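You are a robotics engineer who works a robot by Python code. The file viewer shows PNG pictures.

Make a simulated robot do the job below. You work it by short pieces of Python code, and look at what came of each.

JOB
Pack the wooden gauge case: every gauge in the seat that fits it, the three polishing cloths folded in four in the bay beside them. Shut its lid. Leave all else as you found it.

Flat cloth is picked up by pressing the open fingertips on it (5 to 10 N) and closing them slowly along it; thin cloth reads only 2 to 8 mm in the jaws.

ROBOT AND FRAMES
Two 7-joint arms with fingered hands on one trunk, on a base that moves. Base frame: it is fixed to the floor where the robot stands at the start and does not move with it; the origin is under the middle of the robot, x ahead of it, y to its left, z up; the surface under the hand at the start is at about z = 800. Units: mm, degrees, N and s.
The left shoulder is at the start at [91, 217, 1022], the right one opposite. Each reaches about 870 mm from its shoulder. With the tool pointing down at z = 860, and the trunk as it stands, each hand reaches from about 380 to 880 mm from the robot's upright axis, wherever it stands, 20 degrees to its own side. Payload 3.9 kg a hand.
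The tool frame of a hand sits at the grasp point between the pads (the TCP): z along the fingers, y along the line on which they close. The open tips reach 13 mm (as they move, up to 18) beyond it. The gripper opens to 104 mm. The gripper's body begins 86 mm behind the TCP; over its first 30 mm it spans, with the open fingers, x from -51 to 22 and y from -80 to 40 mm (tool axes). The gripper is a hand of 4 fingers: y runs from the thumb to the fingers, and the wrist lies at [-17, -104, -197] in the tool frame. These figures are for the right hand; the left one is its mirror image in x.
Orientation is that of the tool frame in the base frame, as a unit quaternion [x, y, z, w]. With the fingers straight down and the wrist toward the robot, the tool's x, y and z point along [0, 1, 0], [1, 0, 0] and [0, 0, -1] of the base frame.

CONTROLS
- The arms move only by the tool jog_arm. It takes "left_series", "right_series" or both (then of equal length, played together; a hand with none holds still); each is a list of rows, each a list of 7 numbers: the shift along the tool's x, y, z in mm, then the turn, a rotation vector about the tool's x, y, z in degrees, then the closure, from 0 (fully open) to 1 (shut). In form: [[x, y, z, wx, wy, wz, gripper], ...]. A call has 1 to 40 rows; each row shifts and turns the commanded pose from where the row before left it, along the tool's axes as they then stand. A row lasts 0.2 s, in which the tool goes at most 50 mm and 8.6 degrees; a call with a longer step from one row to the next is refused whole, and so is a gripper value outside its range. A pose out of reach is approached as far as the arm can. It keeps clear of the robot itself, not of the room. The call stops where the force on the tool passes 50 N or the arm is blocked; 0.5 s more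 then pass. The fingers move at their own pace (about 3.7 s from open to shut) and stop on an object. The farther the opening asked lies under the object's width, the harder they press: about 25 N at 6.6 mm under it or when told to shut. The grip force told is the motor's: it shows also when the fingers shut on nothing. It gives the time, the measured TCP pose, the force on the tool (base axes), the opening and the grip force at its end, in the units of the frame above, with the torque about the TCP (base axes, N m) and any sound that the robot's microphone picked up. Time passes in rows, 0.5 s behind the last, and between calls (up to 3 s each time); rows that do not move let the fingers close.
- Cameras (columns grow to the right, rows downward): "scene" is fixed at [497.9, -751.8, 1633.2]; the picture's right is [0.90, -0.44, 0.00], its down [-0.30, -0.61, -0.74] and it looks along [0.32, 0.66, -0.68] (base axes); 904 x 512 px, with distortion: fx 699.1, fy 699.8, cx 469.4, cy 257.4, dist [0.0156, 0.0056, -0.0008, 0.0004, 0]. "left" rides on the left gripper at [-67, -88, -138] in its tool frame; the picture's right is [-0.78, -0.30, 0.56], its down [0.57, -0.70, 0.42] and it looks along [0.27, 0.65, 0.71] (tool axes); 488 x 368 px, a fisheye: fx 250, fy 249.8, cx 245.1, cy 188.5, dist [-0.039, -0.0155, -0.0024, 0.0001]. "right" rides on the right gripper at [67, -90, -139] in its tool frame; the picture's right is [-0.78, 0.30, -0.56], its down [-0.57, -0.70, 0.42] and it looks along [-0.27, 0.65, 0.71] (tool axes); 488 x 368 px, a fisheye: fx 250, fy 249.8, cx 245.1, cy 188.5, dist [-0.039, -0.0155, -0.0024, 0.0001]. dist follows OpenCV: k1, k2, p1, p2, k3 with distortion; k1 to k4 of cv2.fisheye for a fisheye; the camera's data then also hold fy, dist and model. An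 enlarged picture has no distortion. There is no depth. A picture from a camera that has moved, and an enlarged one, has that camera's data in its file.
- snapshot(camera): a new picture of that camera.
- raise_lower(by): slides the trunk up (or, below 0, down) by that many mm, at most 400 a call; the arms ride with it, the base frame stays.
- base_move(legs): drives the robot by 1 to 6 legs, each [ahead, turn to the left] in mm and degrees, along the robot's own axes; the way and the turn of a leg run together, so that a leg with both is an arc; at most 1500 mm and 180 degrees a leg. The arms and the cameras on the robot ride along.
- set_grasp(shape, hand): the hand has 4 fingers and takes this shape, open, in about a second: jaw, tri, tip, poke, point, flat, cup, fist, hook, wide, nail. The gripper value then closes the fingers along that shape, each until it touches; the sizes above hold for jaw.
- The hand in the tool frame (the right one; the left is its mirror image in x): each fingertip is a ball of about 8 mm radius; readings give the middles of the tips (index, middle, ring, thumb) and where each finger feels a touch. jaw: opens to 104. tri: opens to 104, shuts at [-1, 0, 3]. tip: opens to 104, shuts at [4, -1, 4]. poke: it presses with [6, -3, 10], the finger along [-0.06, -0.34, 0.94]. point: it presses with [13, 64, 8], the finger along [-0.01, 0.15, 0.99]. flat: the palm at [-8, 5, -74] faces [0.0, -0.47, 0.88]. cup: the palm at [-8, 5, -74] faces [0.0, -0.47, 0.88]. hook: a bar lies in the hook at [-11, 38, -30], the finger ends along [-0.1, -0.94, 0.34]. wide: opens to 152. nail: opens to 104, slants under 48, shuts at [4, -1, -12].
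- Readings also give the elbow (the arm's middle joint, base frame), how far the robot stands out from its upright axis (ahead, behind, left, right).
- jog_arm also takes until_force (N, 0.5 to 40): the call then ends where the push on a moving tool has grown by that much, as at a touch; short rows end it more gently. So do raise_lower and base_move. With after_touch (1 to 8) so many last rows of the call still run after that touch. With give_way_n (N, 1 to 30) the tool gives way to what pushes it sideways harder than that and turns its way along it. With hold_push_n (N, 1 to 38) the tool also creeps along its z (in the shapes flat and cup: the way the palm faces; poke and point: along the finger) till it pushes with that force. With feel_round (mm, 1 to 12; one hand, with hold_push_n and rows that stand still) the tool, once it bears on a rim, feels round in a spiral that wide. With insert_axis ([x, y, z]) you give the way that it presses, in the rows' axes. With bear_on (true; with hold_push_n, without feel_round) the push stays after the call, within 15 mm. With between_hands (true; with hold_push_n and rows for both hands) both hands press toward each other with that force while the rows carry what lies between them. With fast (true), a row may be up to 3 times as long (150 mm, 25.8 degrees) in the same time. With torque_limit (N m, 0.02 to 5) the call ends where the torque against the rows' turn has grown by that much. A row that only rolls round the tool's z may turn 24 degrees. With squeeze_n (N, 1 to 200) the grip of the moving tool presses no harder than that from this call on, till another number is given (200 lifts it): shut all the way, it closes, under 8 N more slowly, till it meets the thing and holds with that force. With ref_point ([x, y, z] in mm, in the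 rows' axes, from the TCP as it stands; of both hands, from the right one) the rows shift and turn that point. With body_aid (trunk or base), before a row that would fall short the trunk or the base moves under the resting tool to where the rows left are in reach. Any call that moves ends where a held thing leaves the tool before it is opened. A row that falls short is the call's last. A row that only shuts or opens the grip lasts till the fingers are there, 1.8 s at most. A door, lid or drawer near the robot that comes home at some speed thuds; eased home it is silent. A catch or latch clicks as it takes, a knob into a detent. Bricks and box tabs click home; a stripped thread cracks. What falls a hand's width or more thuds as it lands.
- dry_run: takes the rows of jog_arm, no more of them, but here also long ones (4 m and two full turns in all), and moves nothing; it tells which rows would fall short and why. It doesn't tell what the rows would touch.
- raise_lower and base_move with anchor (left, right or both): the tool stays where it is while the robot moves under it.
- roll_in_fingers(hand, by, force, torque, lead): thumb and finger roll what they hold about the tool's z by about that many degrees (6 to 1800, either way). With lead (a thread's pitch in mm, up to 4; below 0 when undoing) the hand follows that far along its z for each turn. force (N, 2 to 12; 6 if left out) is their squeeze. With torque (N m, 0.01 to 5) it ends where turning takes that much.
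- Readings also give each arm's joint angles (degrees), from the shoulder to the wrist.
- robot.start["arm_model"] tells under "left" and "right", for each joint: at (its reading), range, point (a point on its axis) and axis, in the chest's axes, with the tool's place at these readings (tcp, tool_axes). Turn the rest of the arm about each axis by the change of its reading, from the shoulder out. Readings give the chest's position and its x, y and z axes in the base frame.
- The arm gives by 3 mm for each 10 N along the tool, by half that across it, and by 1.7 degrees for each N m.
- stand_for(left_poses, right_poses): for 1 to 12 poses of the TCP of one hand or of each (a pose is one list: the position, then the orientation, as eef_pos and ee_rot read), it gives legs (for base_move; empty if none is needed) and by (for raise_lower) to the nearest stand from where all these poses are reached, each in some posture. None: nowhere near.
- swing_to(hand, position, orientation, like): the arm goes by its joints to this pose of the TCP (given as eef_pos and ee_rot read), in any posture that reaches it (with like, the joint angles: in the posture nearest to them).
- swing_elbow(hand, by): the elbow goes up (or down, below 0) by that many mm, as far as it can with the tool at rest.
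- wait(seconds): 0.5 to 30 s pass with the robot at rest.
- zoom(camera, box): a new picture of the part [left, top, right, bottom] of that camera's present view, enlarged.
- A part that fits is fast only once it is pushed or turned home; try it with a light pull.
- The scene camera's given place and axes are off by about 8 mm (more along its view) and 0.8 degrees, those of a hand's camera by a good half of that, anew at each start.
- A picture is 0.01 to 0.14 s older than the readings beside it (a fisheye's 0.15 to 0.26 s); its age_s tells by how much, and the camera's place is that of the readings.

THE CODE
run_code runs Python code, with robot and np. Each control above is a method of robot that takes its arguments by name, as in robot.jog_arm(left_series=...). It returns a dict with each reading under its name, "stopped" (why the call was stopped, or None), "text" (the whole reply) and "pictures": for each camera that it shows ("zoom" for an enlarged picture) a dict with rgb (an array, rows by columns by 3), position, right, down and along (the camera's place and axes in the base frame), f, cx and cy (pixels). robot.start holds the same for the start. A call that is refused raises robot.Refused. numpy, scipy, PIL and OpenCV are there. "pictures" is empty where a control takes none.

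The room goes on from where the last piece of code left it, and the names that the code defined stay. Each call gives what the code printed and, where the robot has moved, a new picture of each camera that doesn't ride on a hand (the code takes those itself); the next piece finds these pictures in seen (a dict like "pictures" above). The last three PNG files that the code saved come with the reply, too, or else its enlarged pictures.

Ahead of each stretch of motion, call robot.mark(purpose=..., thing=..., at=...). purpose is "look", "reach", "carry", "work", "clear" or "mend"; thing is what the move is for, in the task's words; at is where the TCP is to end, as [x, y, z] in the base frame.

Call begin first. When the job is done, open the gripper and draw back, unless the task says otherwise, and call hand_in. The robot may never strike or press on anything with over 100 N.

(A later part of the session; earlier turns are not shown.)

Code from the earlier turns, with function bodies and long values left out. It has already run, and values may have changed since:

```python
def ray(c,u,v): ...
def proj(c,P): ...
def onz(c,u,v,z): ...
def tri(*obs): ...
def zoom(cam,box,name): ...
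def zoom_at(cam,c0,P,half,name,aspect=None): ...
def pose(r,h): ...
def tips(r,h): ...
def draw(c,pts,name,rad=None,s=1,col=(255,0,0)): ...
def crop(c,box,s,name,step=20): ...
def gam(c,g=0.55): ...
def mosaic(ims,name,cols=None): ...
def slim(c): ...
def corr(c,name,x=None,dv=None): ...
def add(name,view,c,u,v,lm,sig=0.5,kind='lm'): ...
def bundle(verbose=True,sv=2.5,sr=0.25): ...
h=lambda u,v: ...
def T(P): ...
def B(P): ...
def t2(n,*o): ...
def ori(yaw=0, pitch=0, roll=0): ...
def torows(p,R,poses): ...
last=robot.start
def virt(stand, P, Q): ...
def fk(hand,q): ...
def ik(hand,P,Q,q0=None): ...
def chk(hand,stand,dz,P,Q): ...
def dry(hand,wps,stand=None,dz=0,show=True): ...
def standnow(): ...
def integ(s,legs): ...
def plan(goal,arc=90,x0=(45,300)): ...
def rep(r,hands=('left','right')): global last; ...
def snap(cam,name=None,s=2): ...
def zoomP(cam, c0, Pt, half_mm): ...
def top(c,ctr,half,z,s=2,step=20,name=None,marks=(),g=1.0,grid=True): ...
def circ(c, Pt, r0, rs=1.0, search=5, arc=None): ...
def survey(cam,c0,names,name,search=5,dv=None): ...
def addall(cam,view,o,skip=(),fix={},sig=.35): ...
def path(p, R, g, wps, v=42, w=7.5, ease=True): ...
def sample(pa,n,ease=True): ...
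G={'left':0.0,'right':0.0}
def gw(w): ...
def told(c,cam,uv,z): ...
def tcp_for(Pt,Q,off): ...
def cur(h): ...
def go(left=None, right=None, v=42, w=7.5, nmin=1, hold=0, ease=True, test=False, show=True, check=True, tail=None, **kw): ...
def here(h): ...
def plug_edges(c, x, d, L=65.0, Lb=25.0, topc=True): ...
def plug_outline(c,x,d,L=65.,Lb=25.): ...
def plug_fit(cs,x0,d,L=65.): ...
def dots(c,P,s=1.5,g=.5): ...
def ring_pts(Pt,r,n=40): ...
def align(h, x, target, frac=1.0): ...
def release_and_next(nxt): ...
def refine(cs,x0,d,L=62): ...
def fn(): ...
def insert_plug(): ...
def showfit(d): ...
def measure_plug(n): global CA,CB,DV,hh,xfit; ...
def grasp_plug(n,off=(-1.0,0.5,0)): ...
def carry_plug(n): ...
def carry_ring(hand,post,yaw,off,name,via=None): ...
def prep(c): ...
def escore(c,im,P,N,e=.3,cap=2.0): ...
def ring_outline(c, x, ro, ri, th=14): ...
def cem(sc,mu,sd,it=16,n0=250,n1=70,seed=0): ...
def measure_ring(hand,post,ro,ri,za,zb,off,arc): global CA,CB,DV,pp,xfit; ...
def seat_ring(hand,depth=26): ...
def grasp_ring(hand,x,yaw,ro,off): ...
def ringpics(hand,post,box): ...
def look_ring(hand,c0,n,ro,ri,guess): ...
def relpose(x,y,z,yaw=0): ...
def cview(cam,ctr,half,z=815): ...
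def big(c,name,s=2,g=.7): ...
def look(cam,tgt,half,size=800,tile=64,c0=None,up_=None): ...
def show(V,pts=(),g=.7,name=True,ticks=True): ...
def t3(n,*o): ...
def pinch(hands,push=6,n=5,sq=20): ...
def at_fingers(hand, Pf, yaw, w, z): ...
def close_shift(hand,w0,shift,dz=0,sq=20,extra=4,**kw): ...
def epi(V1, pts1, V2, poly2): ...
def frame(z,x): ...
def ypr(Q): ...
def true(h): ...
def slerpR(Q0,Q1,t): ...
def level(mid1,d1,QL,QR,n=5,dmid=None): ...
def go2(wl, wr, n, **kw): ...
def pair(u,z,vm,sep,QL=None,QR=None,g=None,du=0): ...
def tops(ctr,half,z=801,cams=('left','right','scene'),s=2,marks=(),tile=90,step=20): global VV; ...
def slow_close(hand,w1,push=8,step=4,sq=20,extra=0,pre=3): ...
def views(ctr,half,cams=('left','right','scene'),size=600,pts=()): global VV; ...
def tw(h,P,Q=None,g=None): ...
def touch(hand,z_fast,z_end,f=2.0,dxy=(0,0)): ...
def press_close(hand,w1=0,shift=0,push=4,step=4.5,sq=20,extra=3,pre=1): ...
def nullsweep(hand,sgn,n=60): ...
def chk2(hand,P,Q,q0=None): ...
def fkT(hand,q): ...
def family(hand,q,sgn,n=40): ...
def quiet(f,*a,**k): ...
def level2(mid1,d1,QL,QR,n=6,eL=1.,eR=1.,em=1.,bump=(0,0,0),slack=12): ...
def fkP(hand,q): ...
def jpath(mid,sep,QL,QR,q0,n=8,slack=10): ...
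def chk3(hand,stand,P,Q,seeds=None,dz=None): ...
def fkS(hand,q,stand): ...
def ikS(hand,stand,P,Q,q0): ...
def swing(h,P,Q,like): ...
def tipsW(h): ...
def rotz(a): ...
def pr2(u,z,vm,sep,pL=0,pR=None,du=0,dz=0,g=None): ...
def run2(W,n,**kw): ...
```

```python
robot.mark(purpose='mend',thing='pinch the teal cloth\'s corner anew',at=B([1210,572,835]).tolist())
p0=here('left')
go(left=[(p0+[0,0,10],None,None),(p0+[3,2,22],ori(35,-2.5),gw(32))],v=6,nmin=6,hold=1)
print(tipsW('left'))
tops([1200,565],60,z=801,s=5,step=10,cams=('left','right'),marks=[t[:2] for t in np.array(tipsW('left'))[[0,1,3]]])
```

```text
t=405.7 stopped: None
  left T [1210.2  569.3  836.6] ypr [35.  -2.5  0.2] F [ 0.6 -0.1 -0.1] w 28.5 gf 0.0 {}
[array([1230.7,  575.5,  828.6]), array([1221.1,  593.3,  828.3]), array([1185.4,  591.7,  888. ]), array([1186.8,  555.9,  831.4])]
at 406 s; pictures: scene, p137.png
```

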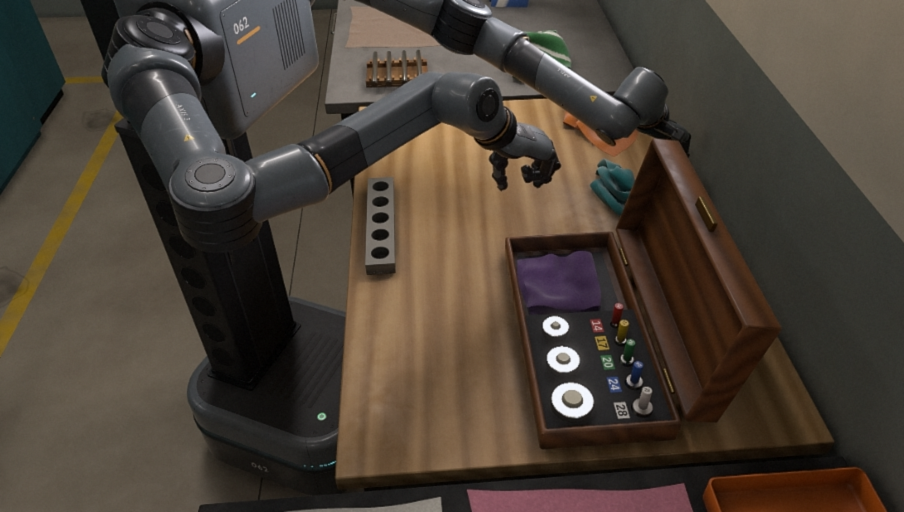

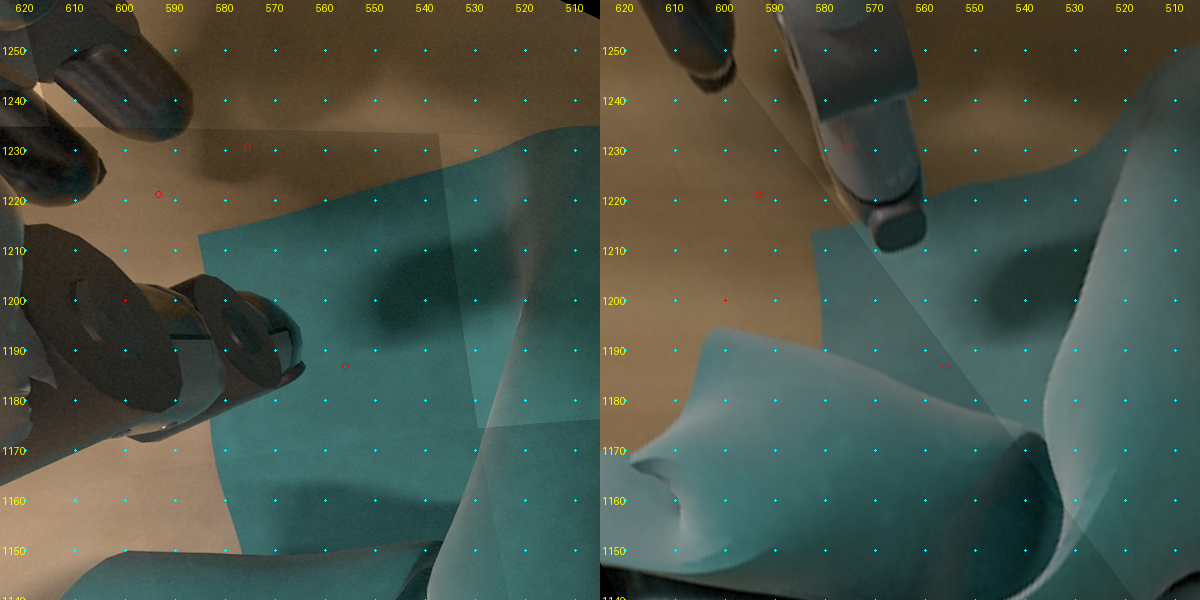

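```python
touch('left',824,806,2.5,dxy=(1.5,2.5))
print(last.get('left_touch'),tipsW('left'))
press_close('left',0,shift=-13,push=7,step=3.5,pre=2)
print(last.get('left_touch'))
views(true('left'),45,size=700,cams=('left','right'))
```

```text
t=406.6 stopped: None
  left T [1211.6  572.7  821.7] ypr [35.  -2.5  0.2] F [0.4 0.1 0.3] w 30.7 gf 0.1 {}
t=407.8 stopped: stopped in row 4 (left hand): the force on the tool changed by as much as was asked; the commanded pose now lies on the row's line, as far along as the tool got
  left T [1212.4  572.5  817.5] ypr [35.1 -2.4  0.1] F [0.4 0.1 1. ] w 30.7 gf 0.0 {'left_touch': [[-12.9, 23.8, 13.1], None, None, None]}
   stopped in row 4 (left hand) the force on the tool changed by as much as was asked; the commanded pose now lies on the row's line, as far along as the tool got
  > ["stopped in row 4 (left hand): the force on the tool changed by as much as was asked; the commanded pose now lies on the row's line, as far along as the tool got"]
[[-12.9, 23.8, 13.1], None, None, None] [array([1234.3,  578.7,  809.9]), array([1223.2,  596.5,  809.2]), array([1187.4,  594.9,  868.8]), array([1189. ,  559.1,  812.2])]
t=410.9 stopped: None
  left T [1202.3  565.2  815.7] ypr [35.1 -2.1 -0.1] F [2.8 1.7 6.8] w 5.5 gf 20.1 {'left_mean force': [3.06, 0.47, 6.9]}
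[[-8.4, 10.3, 3.5], [10.4, 5.4, 0.2], [30.1, -4.8, -63.8], [-1.3, 1.9, -1.7]]
None
at 411 s; pictures: scene, p138.png
```

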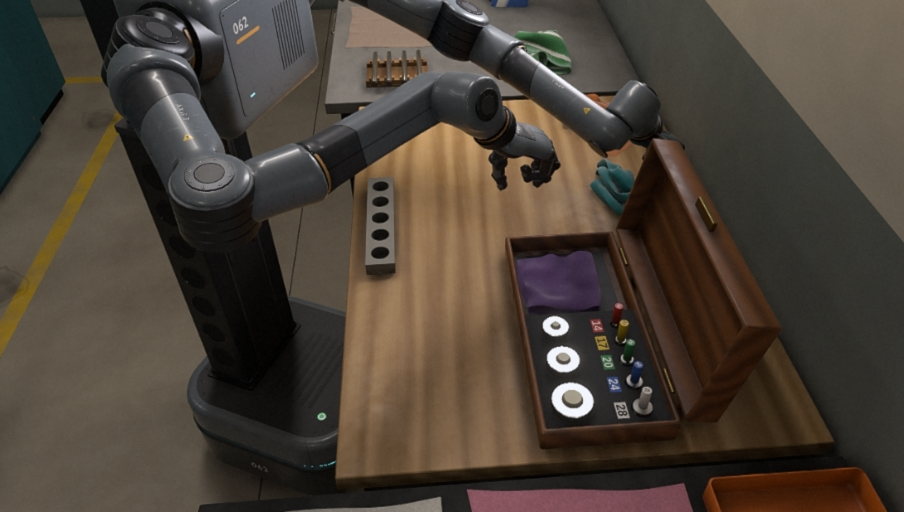

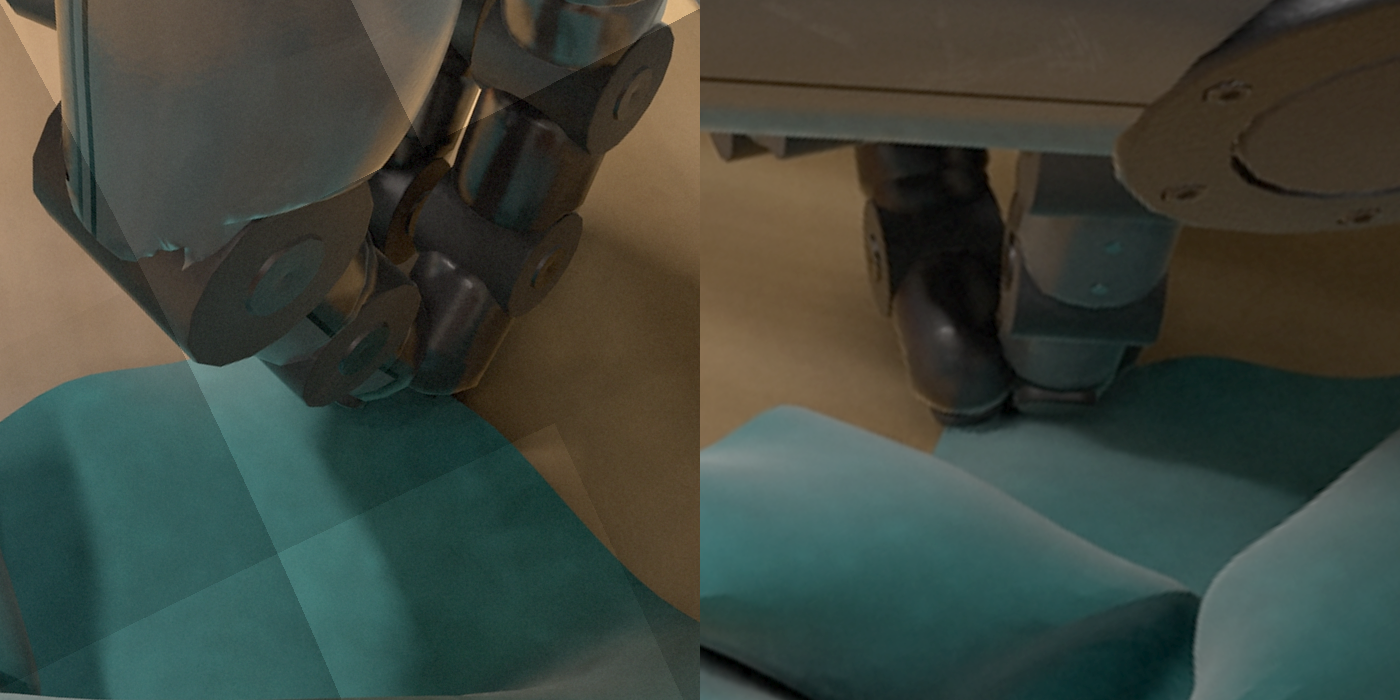

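```python
p0=here('left')
go(left=[(p0+[-2,0,27],None,None)],v=8)
views(true('left')-[0,0,15],50,size=700,cams=('left','right'))
print(last['left_fingertips'])
```

```text
t=411.8 stopped: stopped in row 4 (left hand): the held thing left the tool; the commanded pose is now the measured one
  left T [1199.1  565.   834.2] ypr [35.1 -2.3  0.2] F [ 0.7 -0.2  0.3] w 0.0 gf 0.1 {}
   stopped in row 4 (left hand) the held thing left the tool; the commanded pose is now the measured one
  > ['stopped in row 4 (left hand): the held thing left the tool; the commanded pose is now the measured one']
[[-8.9, 9.9, 4.0], [10.9, 6.3, 4.0], [30.6, -6.3, -55.8], [0.1, -5.1, 3.0]]
at 412 s; pictures: scene, p139.png
```

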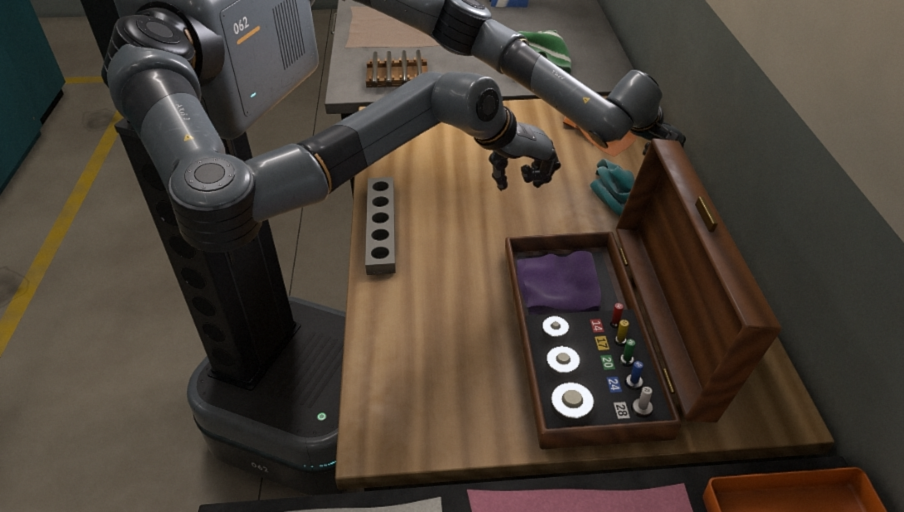

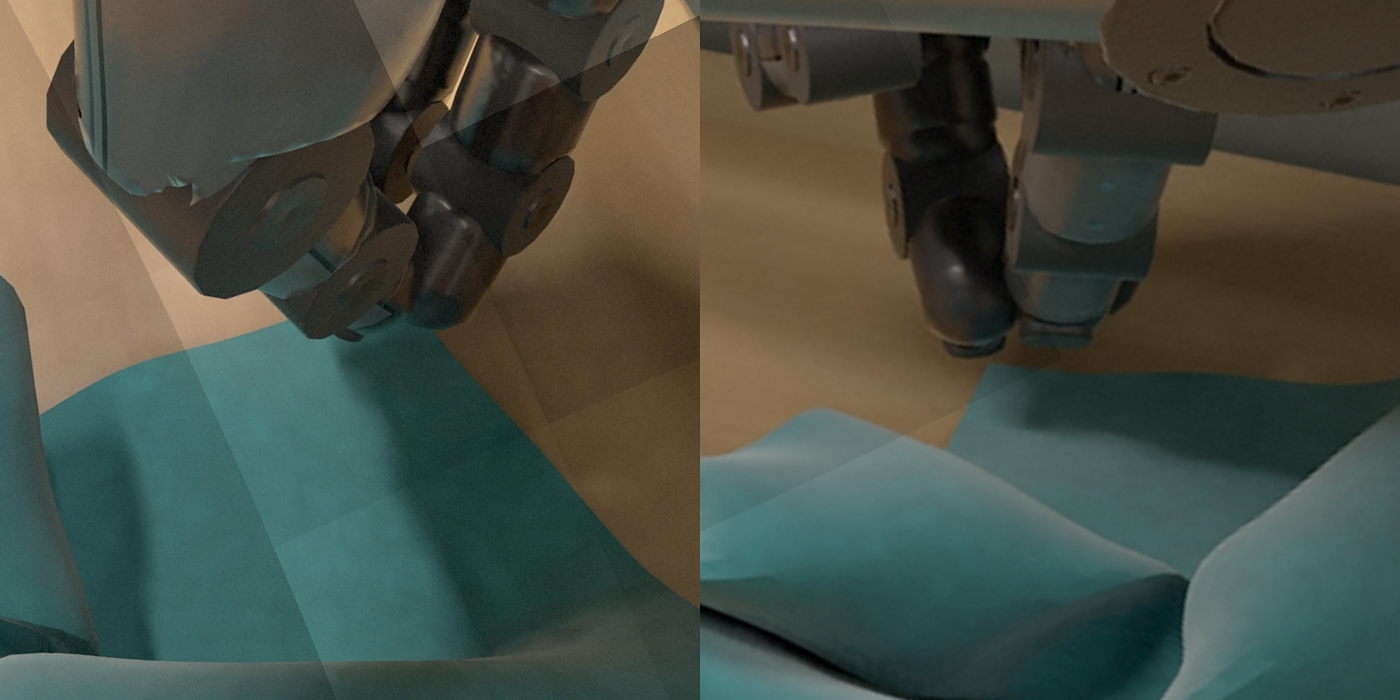

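```python
G['left']=gw(0)
robot.mark(purpose='reach',thing='raised roll at the front of the teal cloth',at=B([1085,575,815]).tolist())
go(left=[tw('left',[1190,568,875],ori(30,0),gw(10)),tw('left',[1085,580,885],ori(15,5),gw(36))],v=25)
views([1100,595,812],55,size=660)
```

```text
t=414.1 stopped: None
  left T [1088.6  579.4  888.3] ypr [14.9  5.   0.1] F [0.5 0.2 0.4] w 35.9 gf 0.0 {}
at 414 s; pictures: scene, p140.png
```

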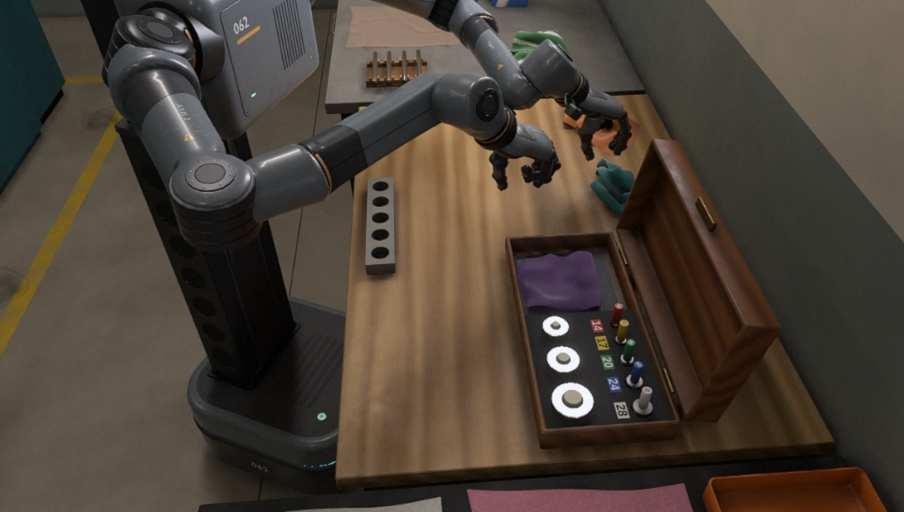

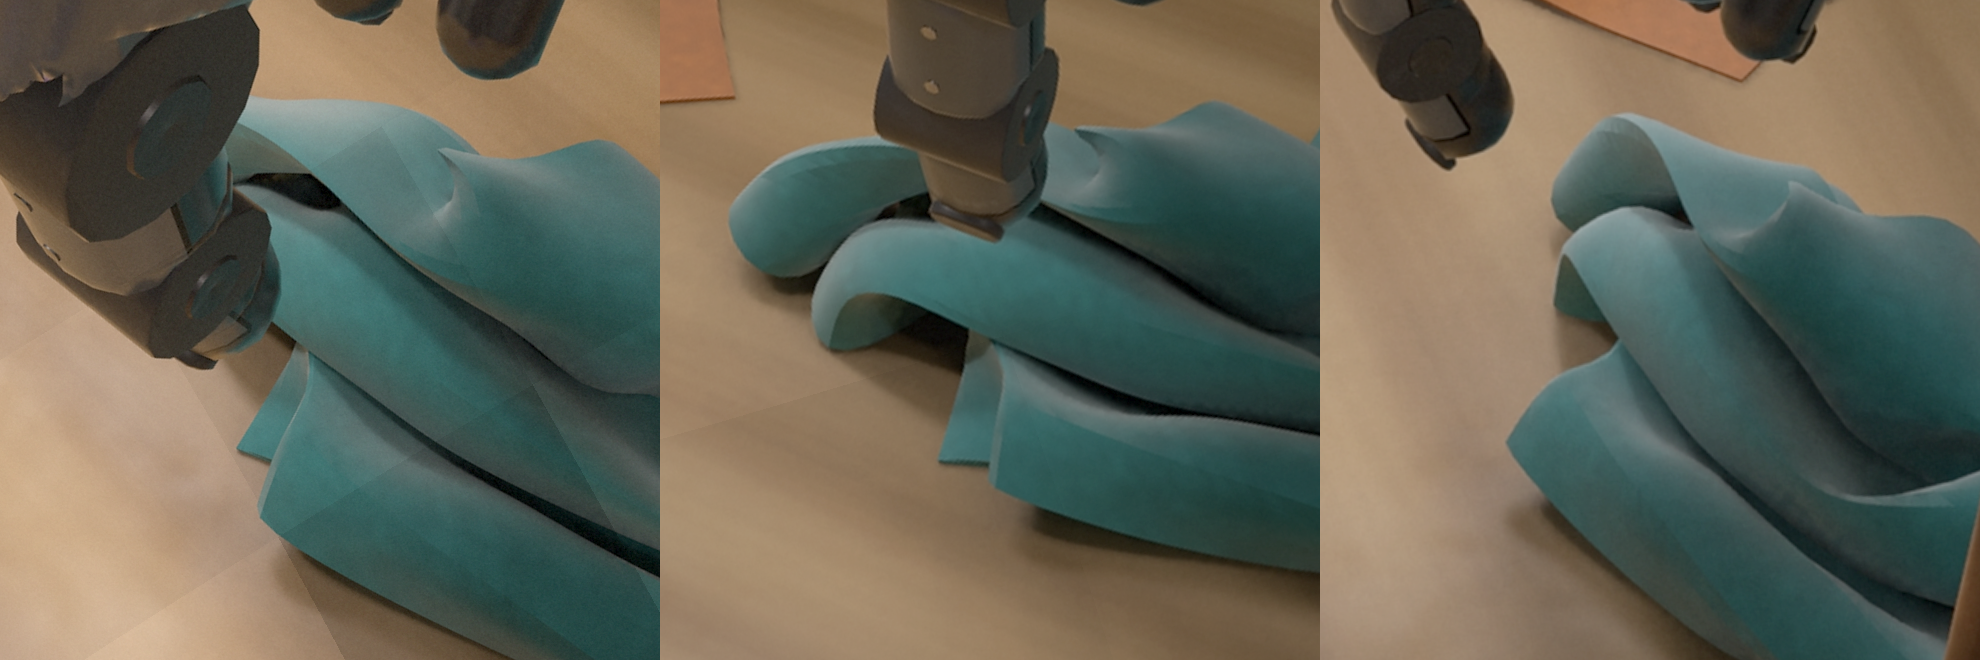

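```python
n1=t3('nose',(VV['left'],260,517),(VV['right'],336,486),(VV['scene'],187,441))
n2=t3('flat',(VV['left'],238,451),(VV['right'],279,461))
n3=t3('back',(VV['left'],306,350),(VV['right'],338,342),(VV['scene'],299,342))
views(n1+[5,0,0],28,size=660)
from IPython.display import display
```

```text
nose [1069.4  576.4  809.7] [1.3 1.1 0.8]
flat [1076.4  591.   803.5] [0.7 0.7]
back [1093.6  591.2  814.9] [1.9 1.6 1.2]
Traceback (most recent call last):
  File "code159", line 6, in <module>
    from IPython.display import display
ModuleNotFoundError: No module named 'IPython'
at 414 s; pictures: p141.png
```

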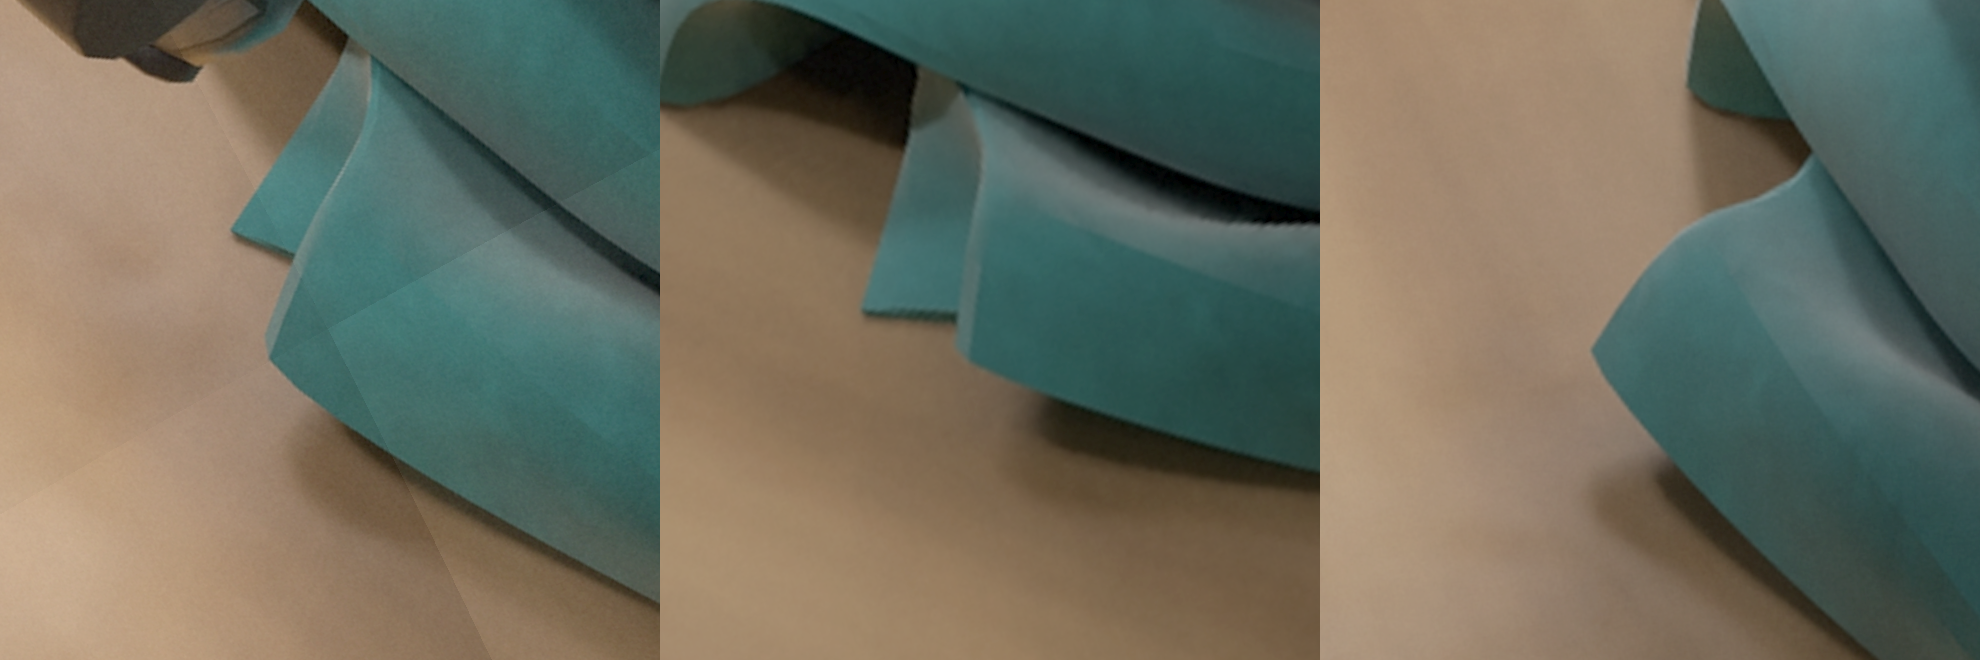

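```python
go(left=[tw('left',[1073,562,850],ori(20,2),gw(21)),tw('left',[1074,562.5,826])],v=14)
print(tipsW('left'))
go(left=[(here('left')*[1,1,0]+[0,0,808],None,None)],v=3,ease=False,until_force=2.0,check=False)
robot.mark(purpose='work',thing='pinch the pleat of the teal cloth',at=B([1077,563,812]).tolist())
press_close('left',0,shift=3,push=3)
views(true('left'),45,size=660)
```

```text
t=415.7 stopped: None
  left T [1076.8  562.5  829.2] ypr [19.9  1.9  0.2] F [0.4 0.3 0.8] w 20.7 gf 0.1 {}
[array([1093.5,  562. ,  822.8]), array([1086.3,  579.5,  824. ]), array([1055.2,  587.8,  880.2]), array([1057.9,  557.9,  823.5])]
t=417.4 stopped: stopped in row 6 (left hand): the force on the tool changed by as much as was asked; the commanded pose now lies on the row's line, as far along as the tool got
  left T [1077.2  562.7  815.7] ypr [19.9  2.1  0.2] F [0.3 0.1 0.9] w 21.5 gf 0.0 {}
   stopped in row 6 (left hand) the force on the tool changed by as much as was asked; the commanded pose now lies on the row's line, as far along as the tool got
  > ["stopped in row 6 (left hand): the force on the tool changed by as much as was asked; the commanded pose now lies on the row's line, as far along as the tool got"]
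t=420.2 stopped: None
  left T [1080.   562.8  815.5] ypr [19.9  2.1  0.2] F [ 0.4 -0.2  3.6] w 2.6 gf 20.0 {'left_mean force': [0.3, -0.12, 3.86]}
[[-7.4, 9.1, 3.4], [10.9, 4.3, 1.6], [30.0, -4.8, -63.7], [-0.9, -6.1, 1.1]]
at 421 s; pictures: scene, p142.png
```

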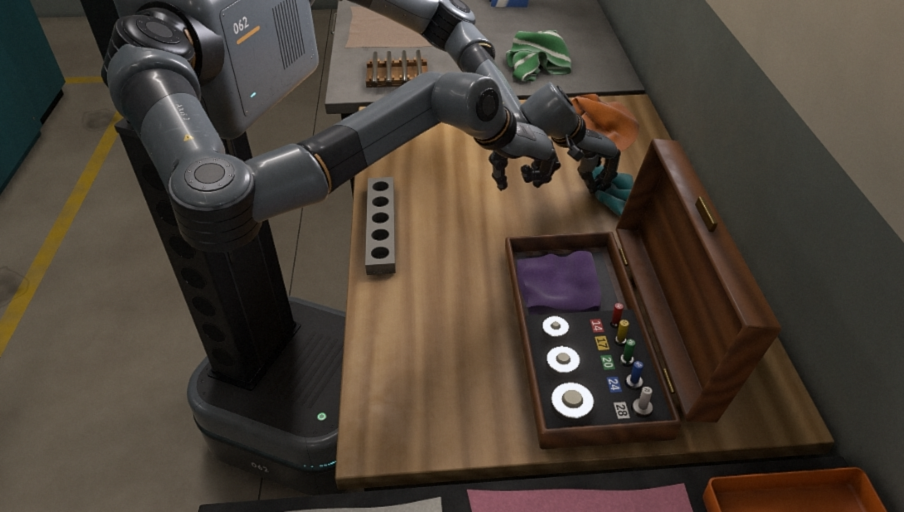

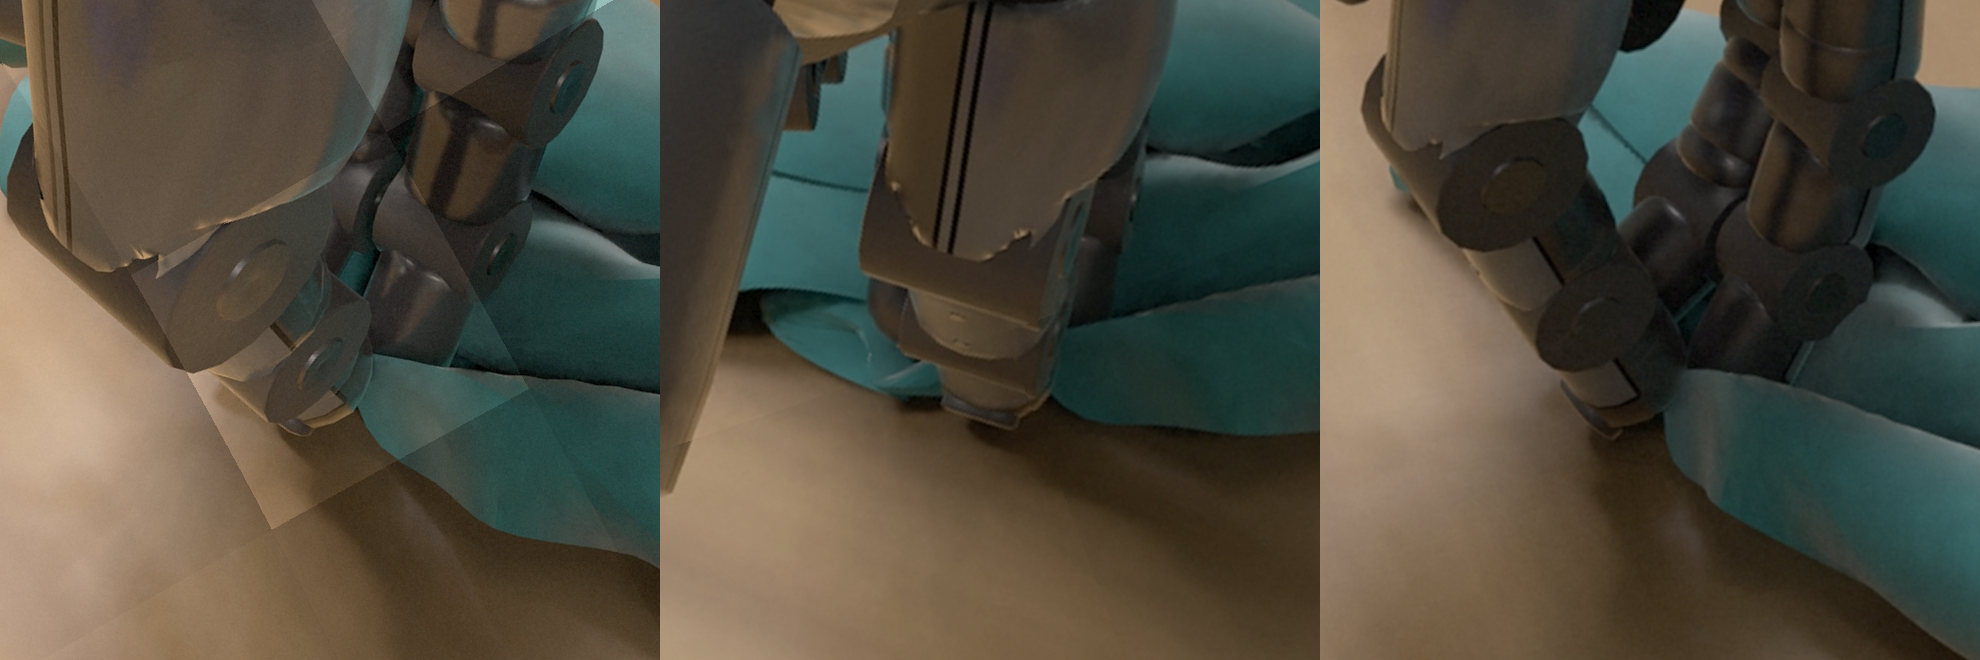

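```python
robot.mark(purpose='carry',thing='lift the teal cloth to hang free',at=B([975,610,1140]).tolist())
go(left=[tw('left',[1076,565,850]),tw('left',[1040,590,970],ori(5,8)),tw('left',[975,610,1140],ori(-10,20))],v=24)
print(last['left_joint angles'])
views([975,610,980],190,size=660)
```

```text
t=424.5 stopped: None
  left T [ 978.5  610.9 1141.1] ypr [-9.7 19.8 -0.4] F [0.5 0.3 0. ] w 0.4 gf 20.5 {}
[42.9, 74.0, -26.2, 140.2, 39.0, -97.0, 76.4]
at 426 s; pictures: scene, p143.png
```

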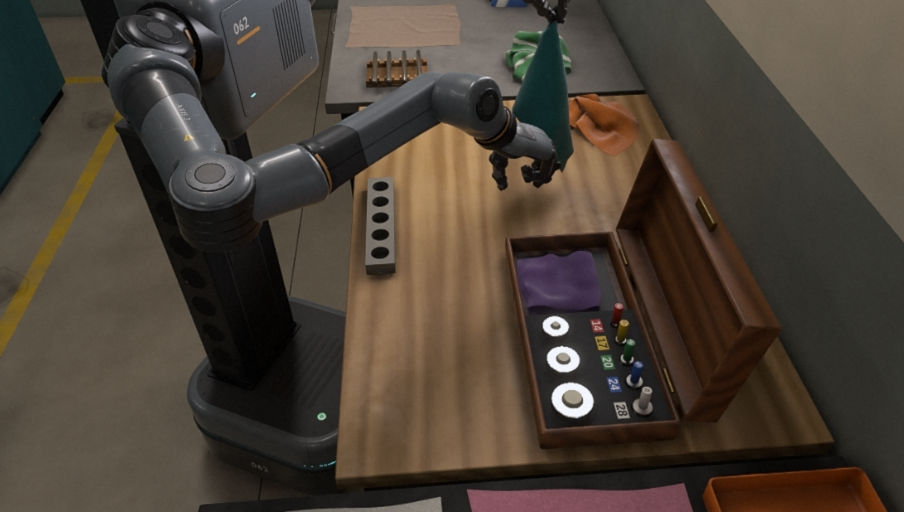

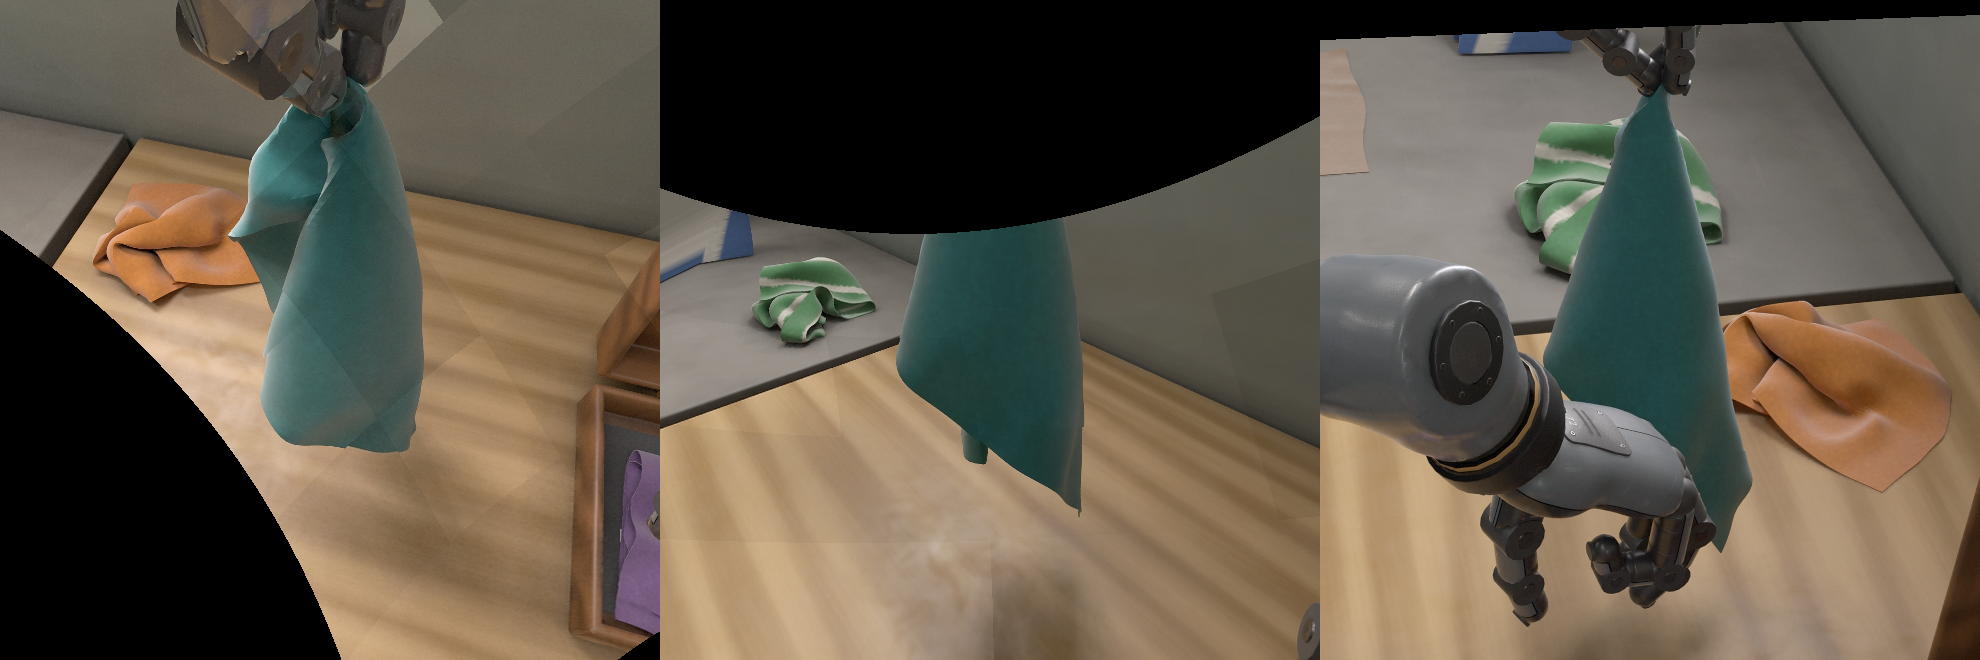

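```python
views([970,615,960],150,size=660)
V1=look('left',[965,630,1060],70,900);mosaic([show(V1,[],name=False)],fn(),1)
```

```text
at 432 s; pictures: p144.png, p145.png
```

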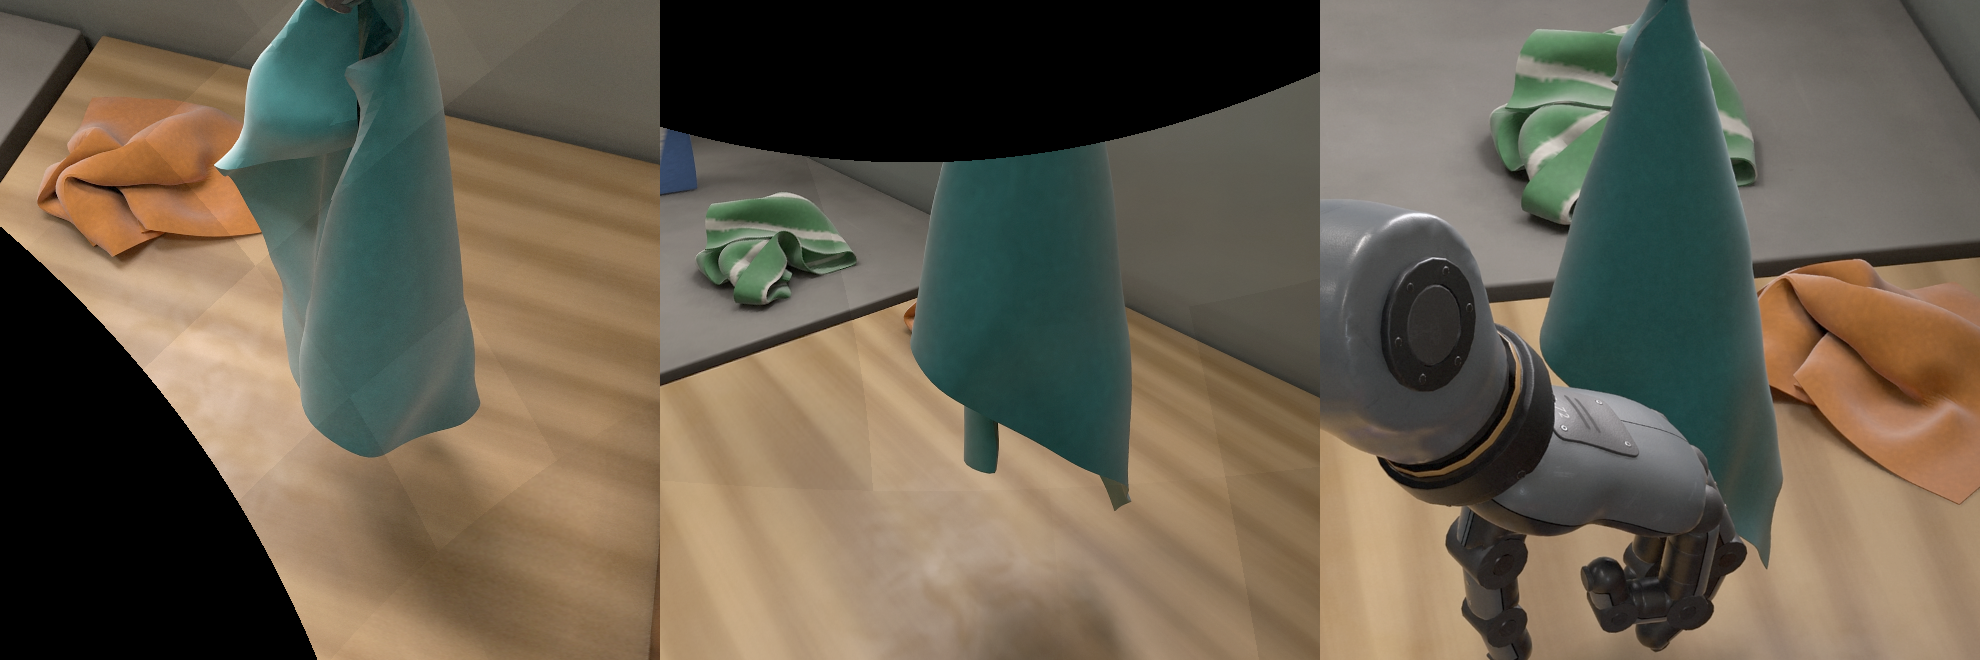

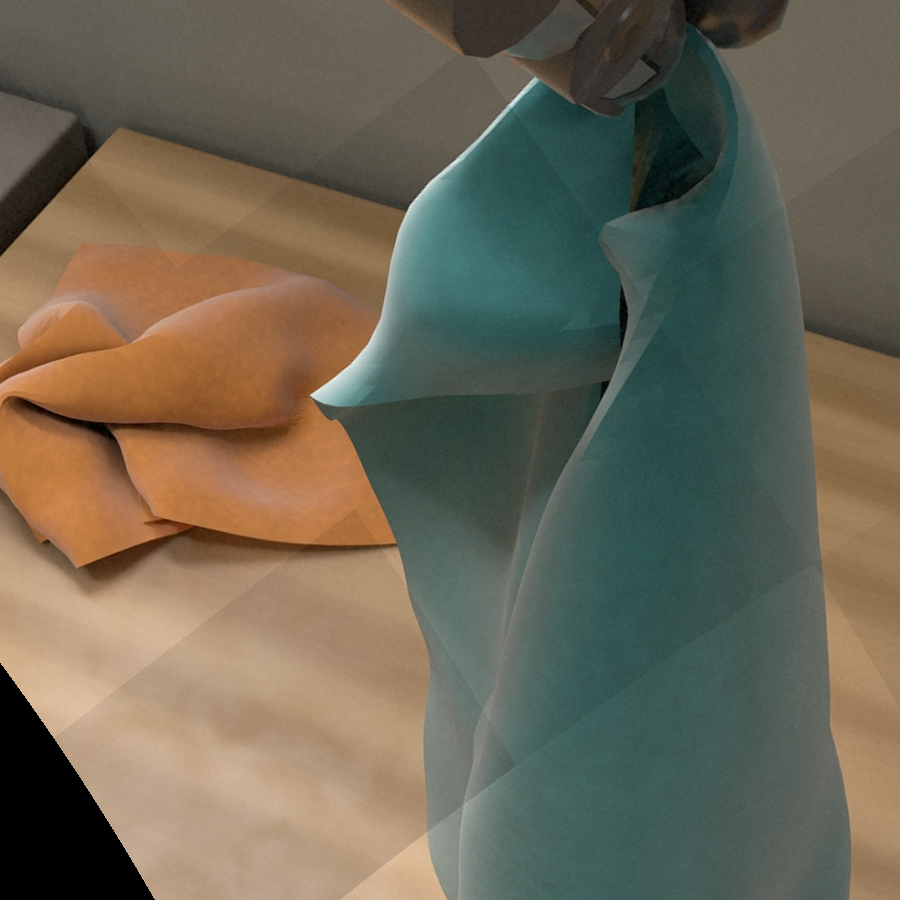

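```python
Kb=t3('tip',(VV['right'],455,510),(VV['scene'],446,568))
views(Kb+[0,0,25],60,size=660)
```

```text
tip [1015.2  566.6  855.4] [0.3 0.3]
at 435 s; pictures: p146.png
```

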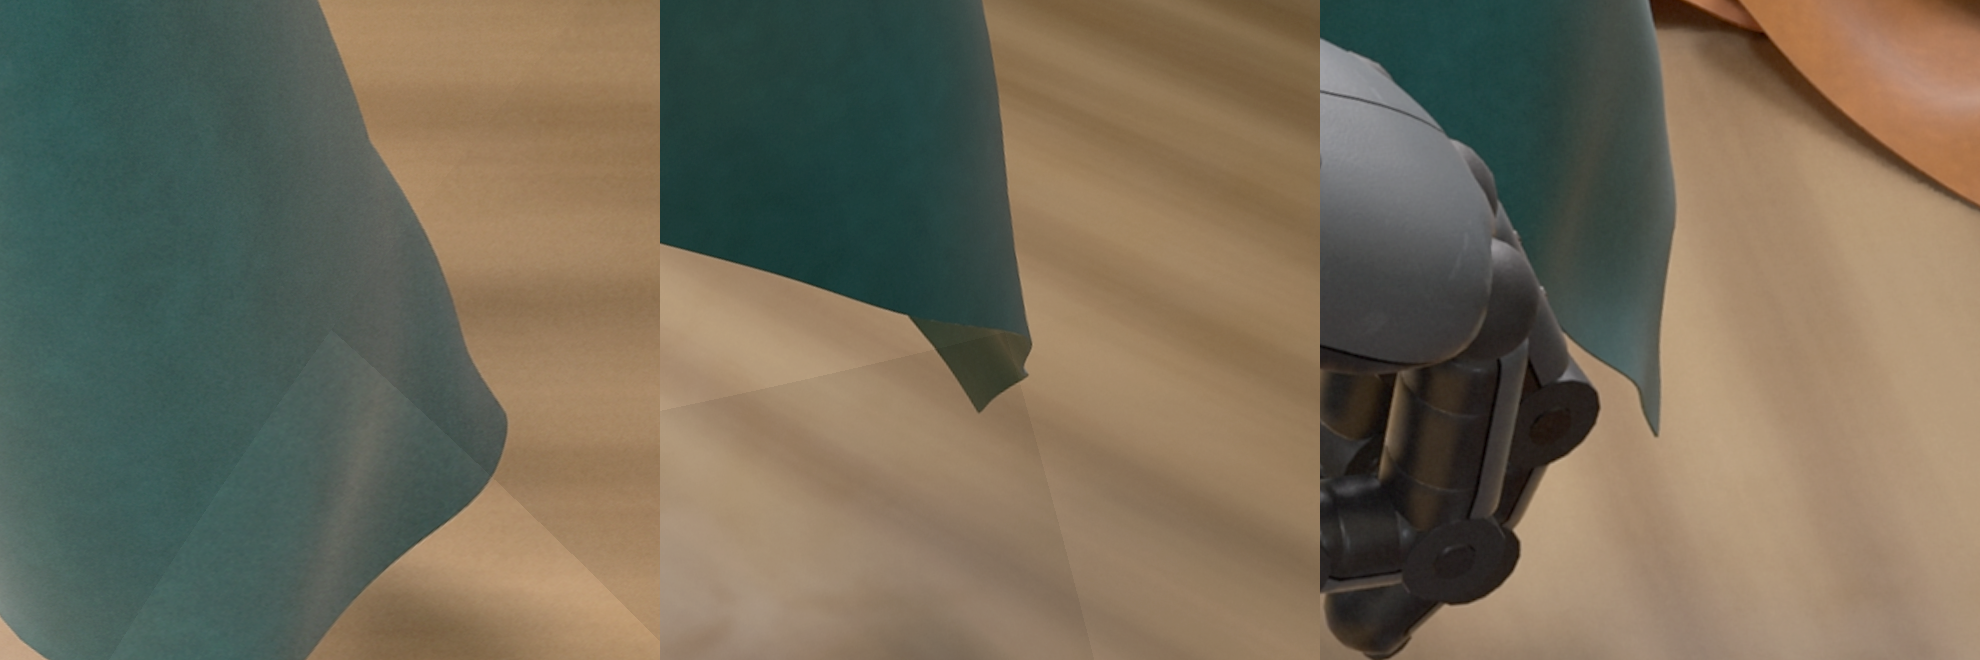

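```python
QRg=ori(-20,0,78);zt_=T(QRg[:,2]);Pg=np.array([1007,585,940.])
print(chk3('right',standnow(),Pg,QRg,[last['right_joint angles'],[0,40,0,100,0,0,90]]))
L_=[tw('left',[985,640,1205],ori(-30,20))]
R_=[tw('right',[940,450,955],slerpR(cur('right')[1],QRg,.55)),tw('right',Pg-zt_*62-[0,0,12],QRg,gw(36))]
if go(left=L_,right=R_+[tw('right',Pg,QRg)],v=25,test=True):
    robot.mark(purpose='reach',thing='lowest corner of the hanging teal cloth',at=B(Pg).tolist())
    go(left=L_,right=R_,v=25,w=6,nmin=14)
    print(last['left_joint angles'],last['right_joint angles'])
    views([1007,585,945],70,size=660)
```

```text
[ 34  14 -53  88  28 -15  90] e0 m37 el[515 309 946] | [ 34  14 -53  88  28 -15  90] e0 m37 el[515 309 946]
13 rows: ['every row is in reach']
t=441.5 stopped: None
  left T [ 988.1  641.3 1206.4] ypr [-29.6  20.1  -0.3] F [ 0.3  0.2 -0.1] w 0.0 gf 20.0 {}
  right T [983.8 527.1 939.2] ypr [-19.8  -0.1  78.1] F [ 0.4  1.8 -0.2] w 36.3 gf 0.1 {}
[30.1, 77.1, 2.8, 135.4, 61.2, -82.7, 49.1] [29.4, 20.7, -46.9, 96.6, 45.3, -19.0, 73.4]
at 442 s; pictures: scene, p147.png
```

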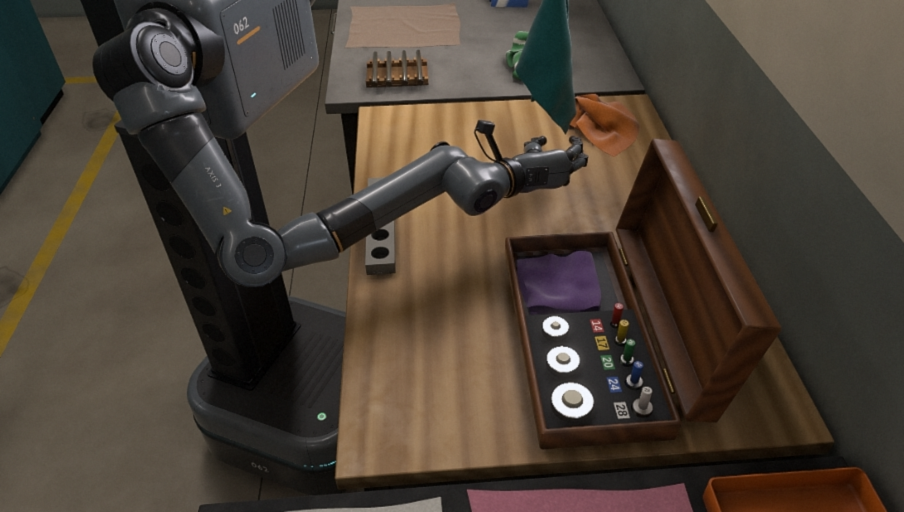

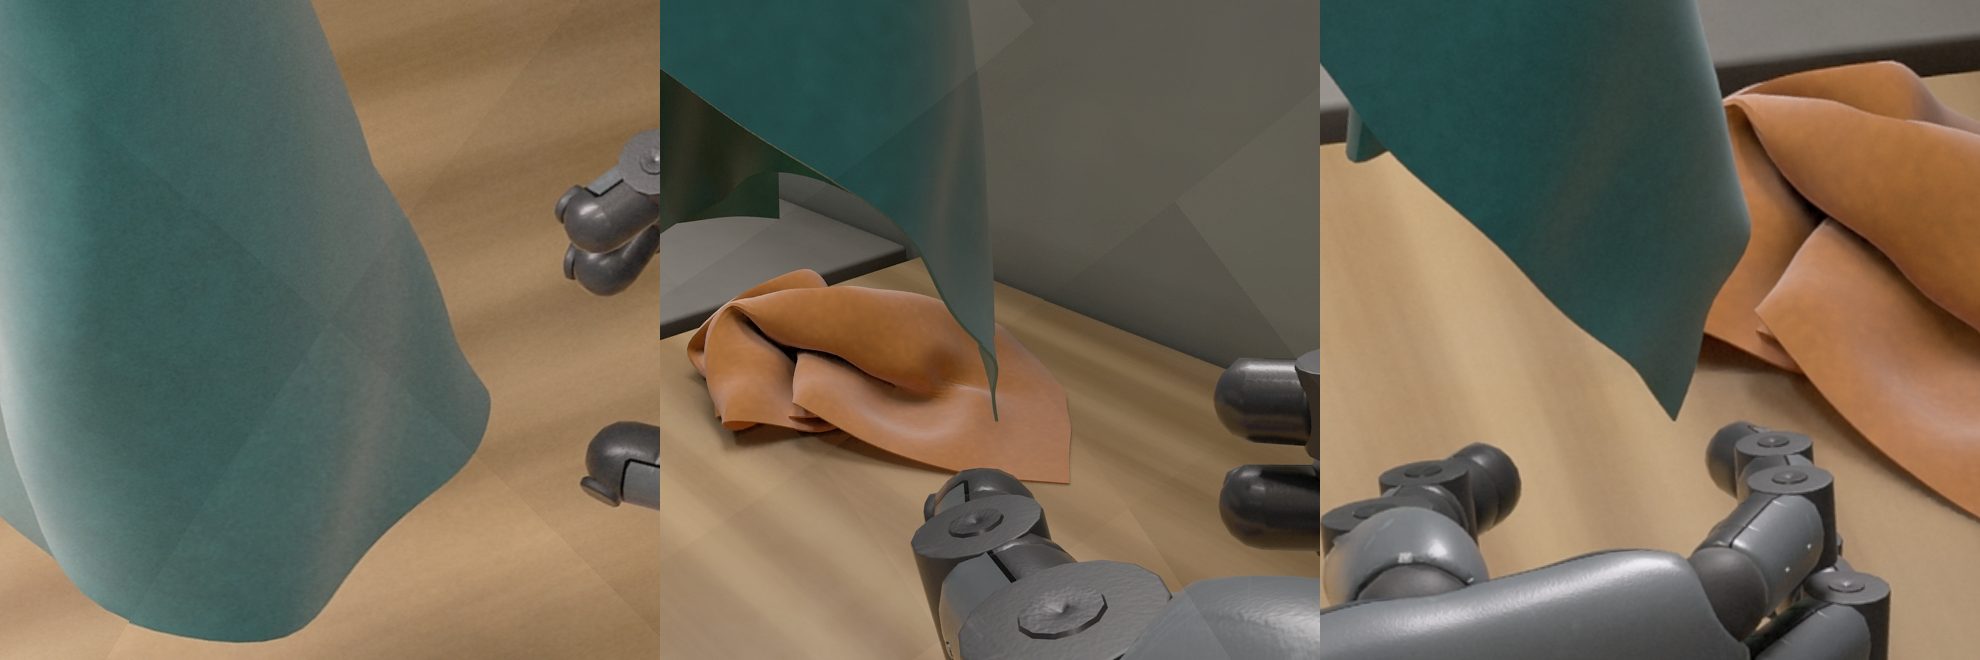

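```python
views([1007,585,945],50,size=900,cams=('right','scene'))
```

```text
at 442 s; pictures: p148.png
```

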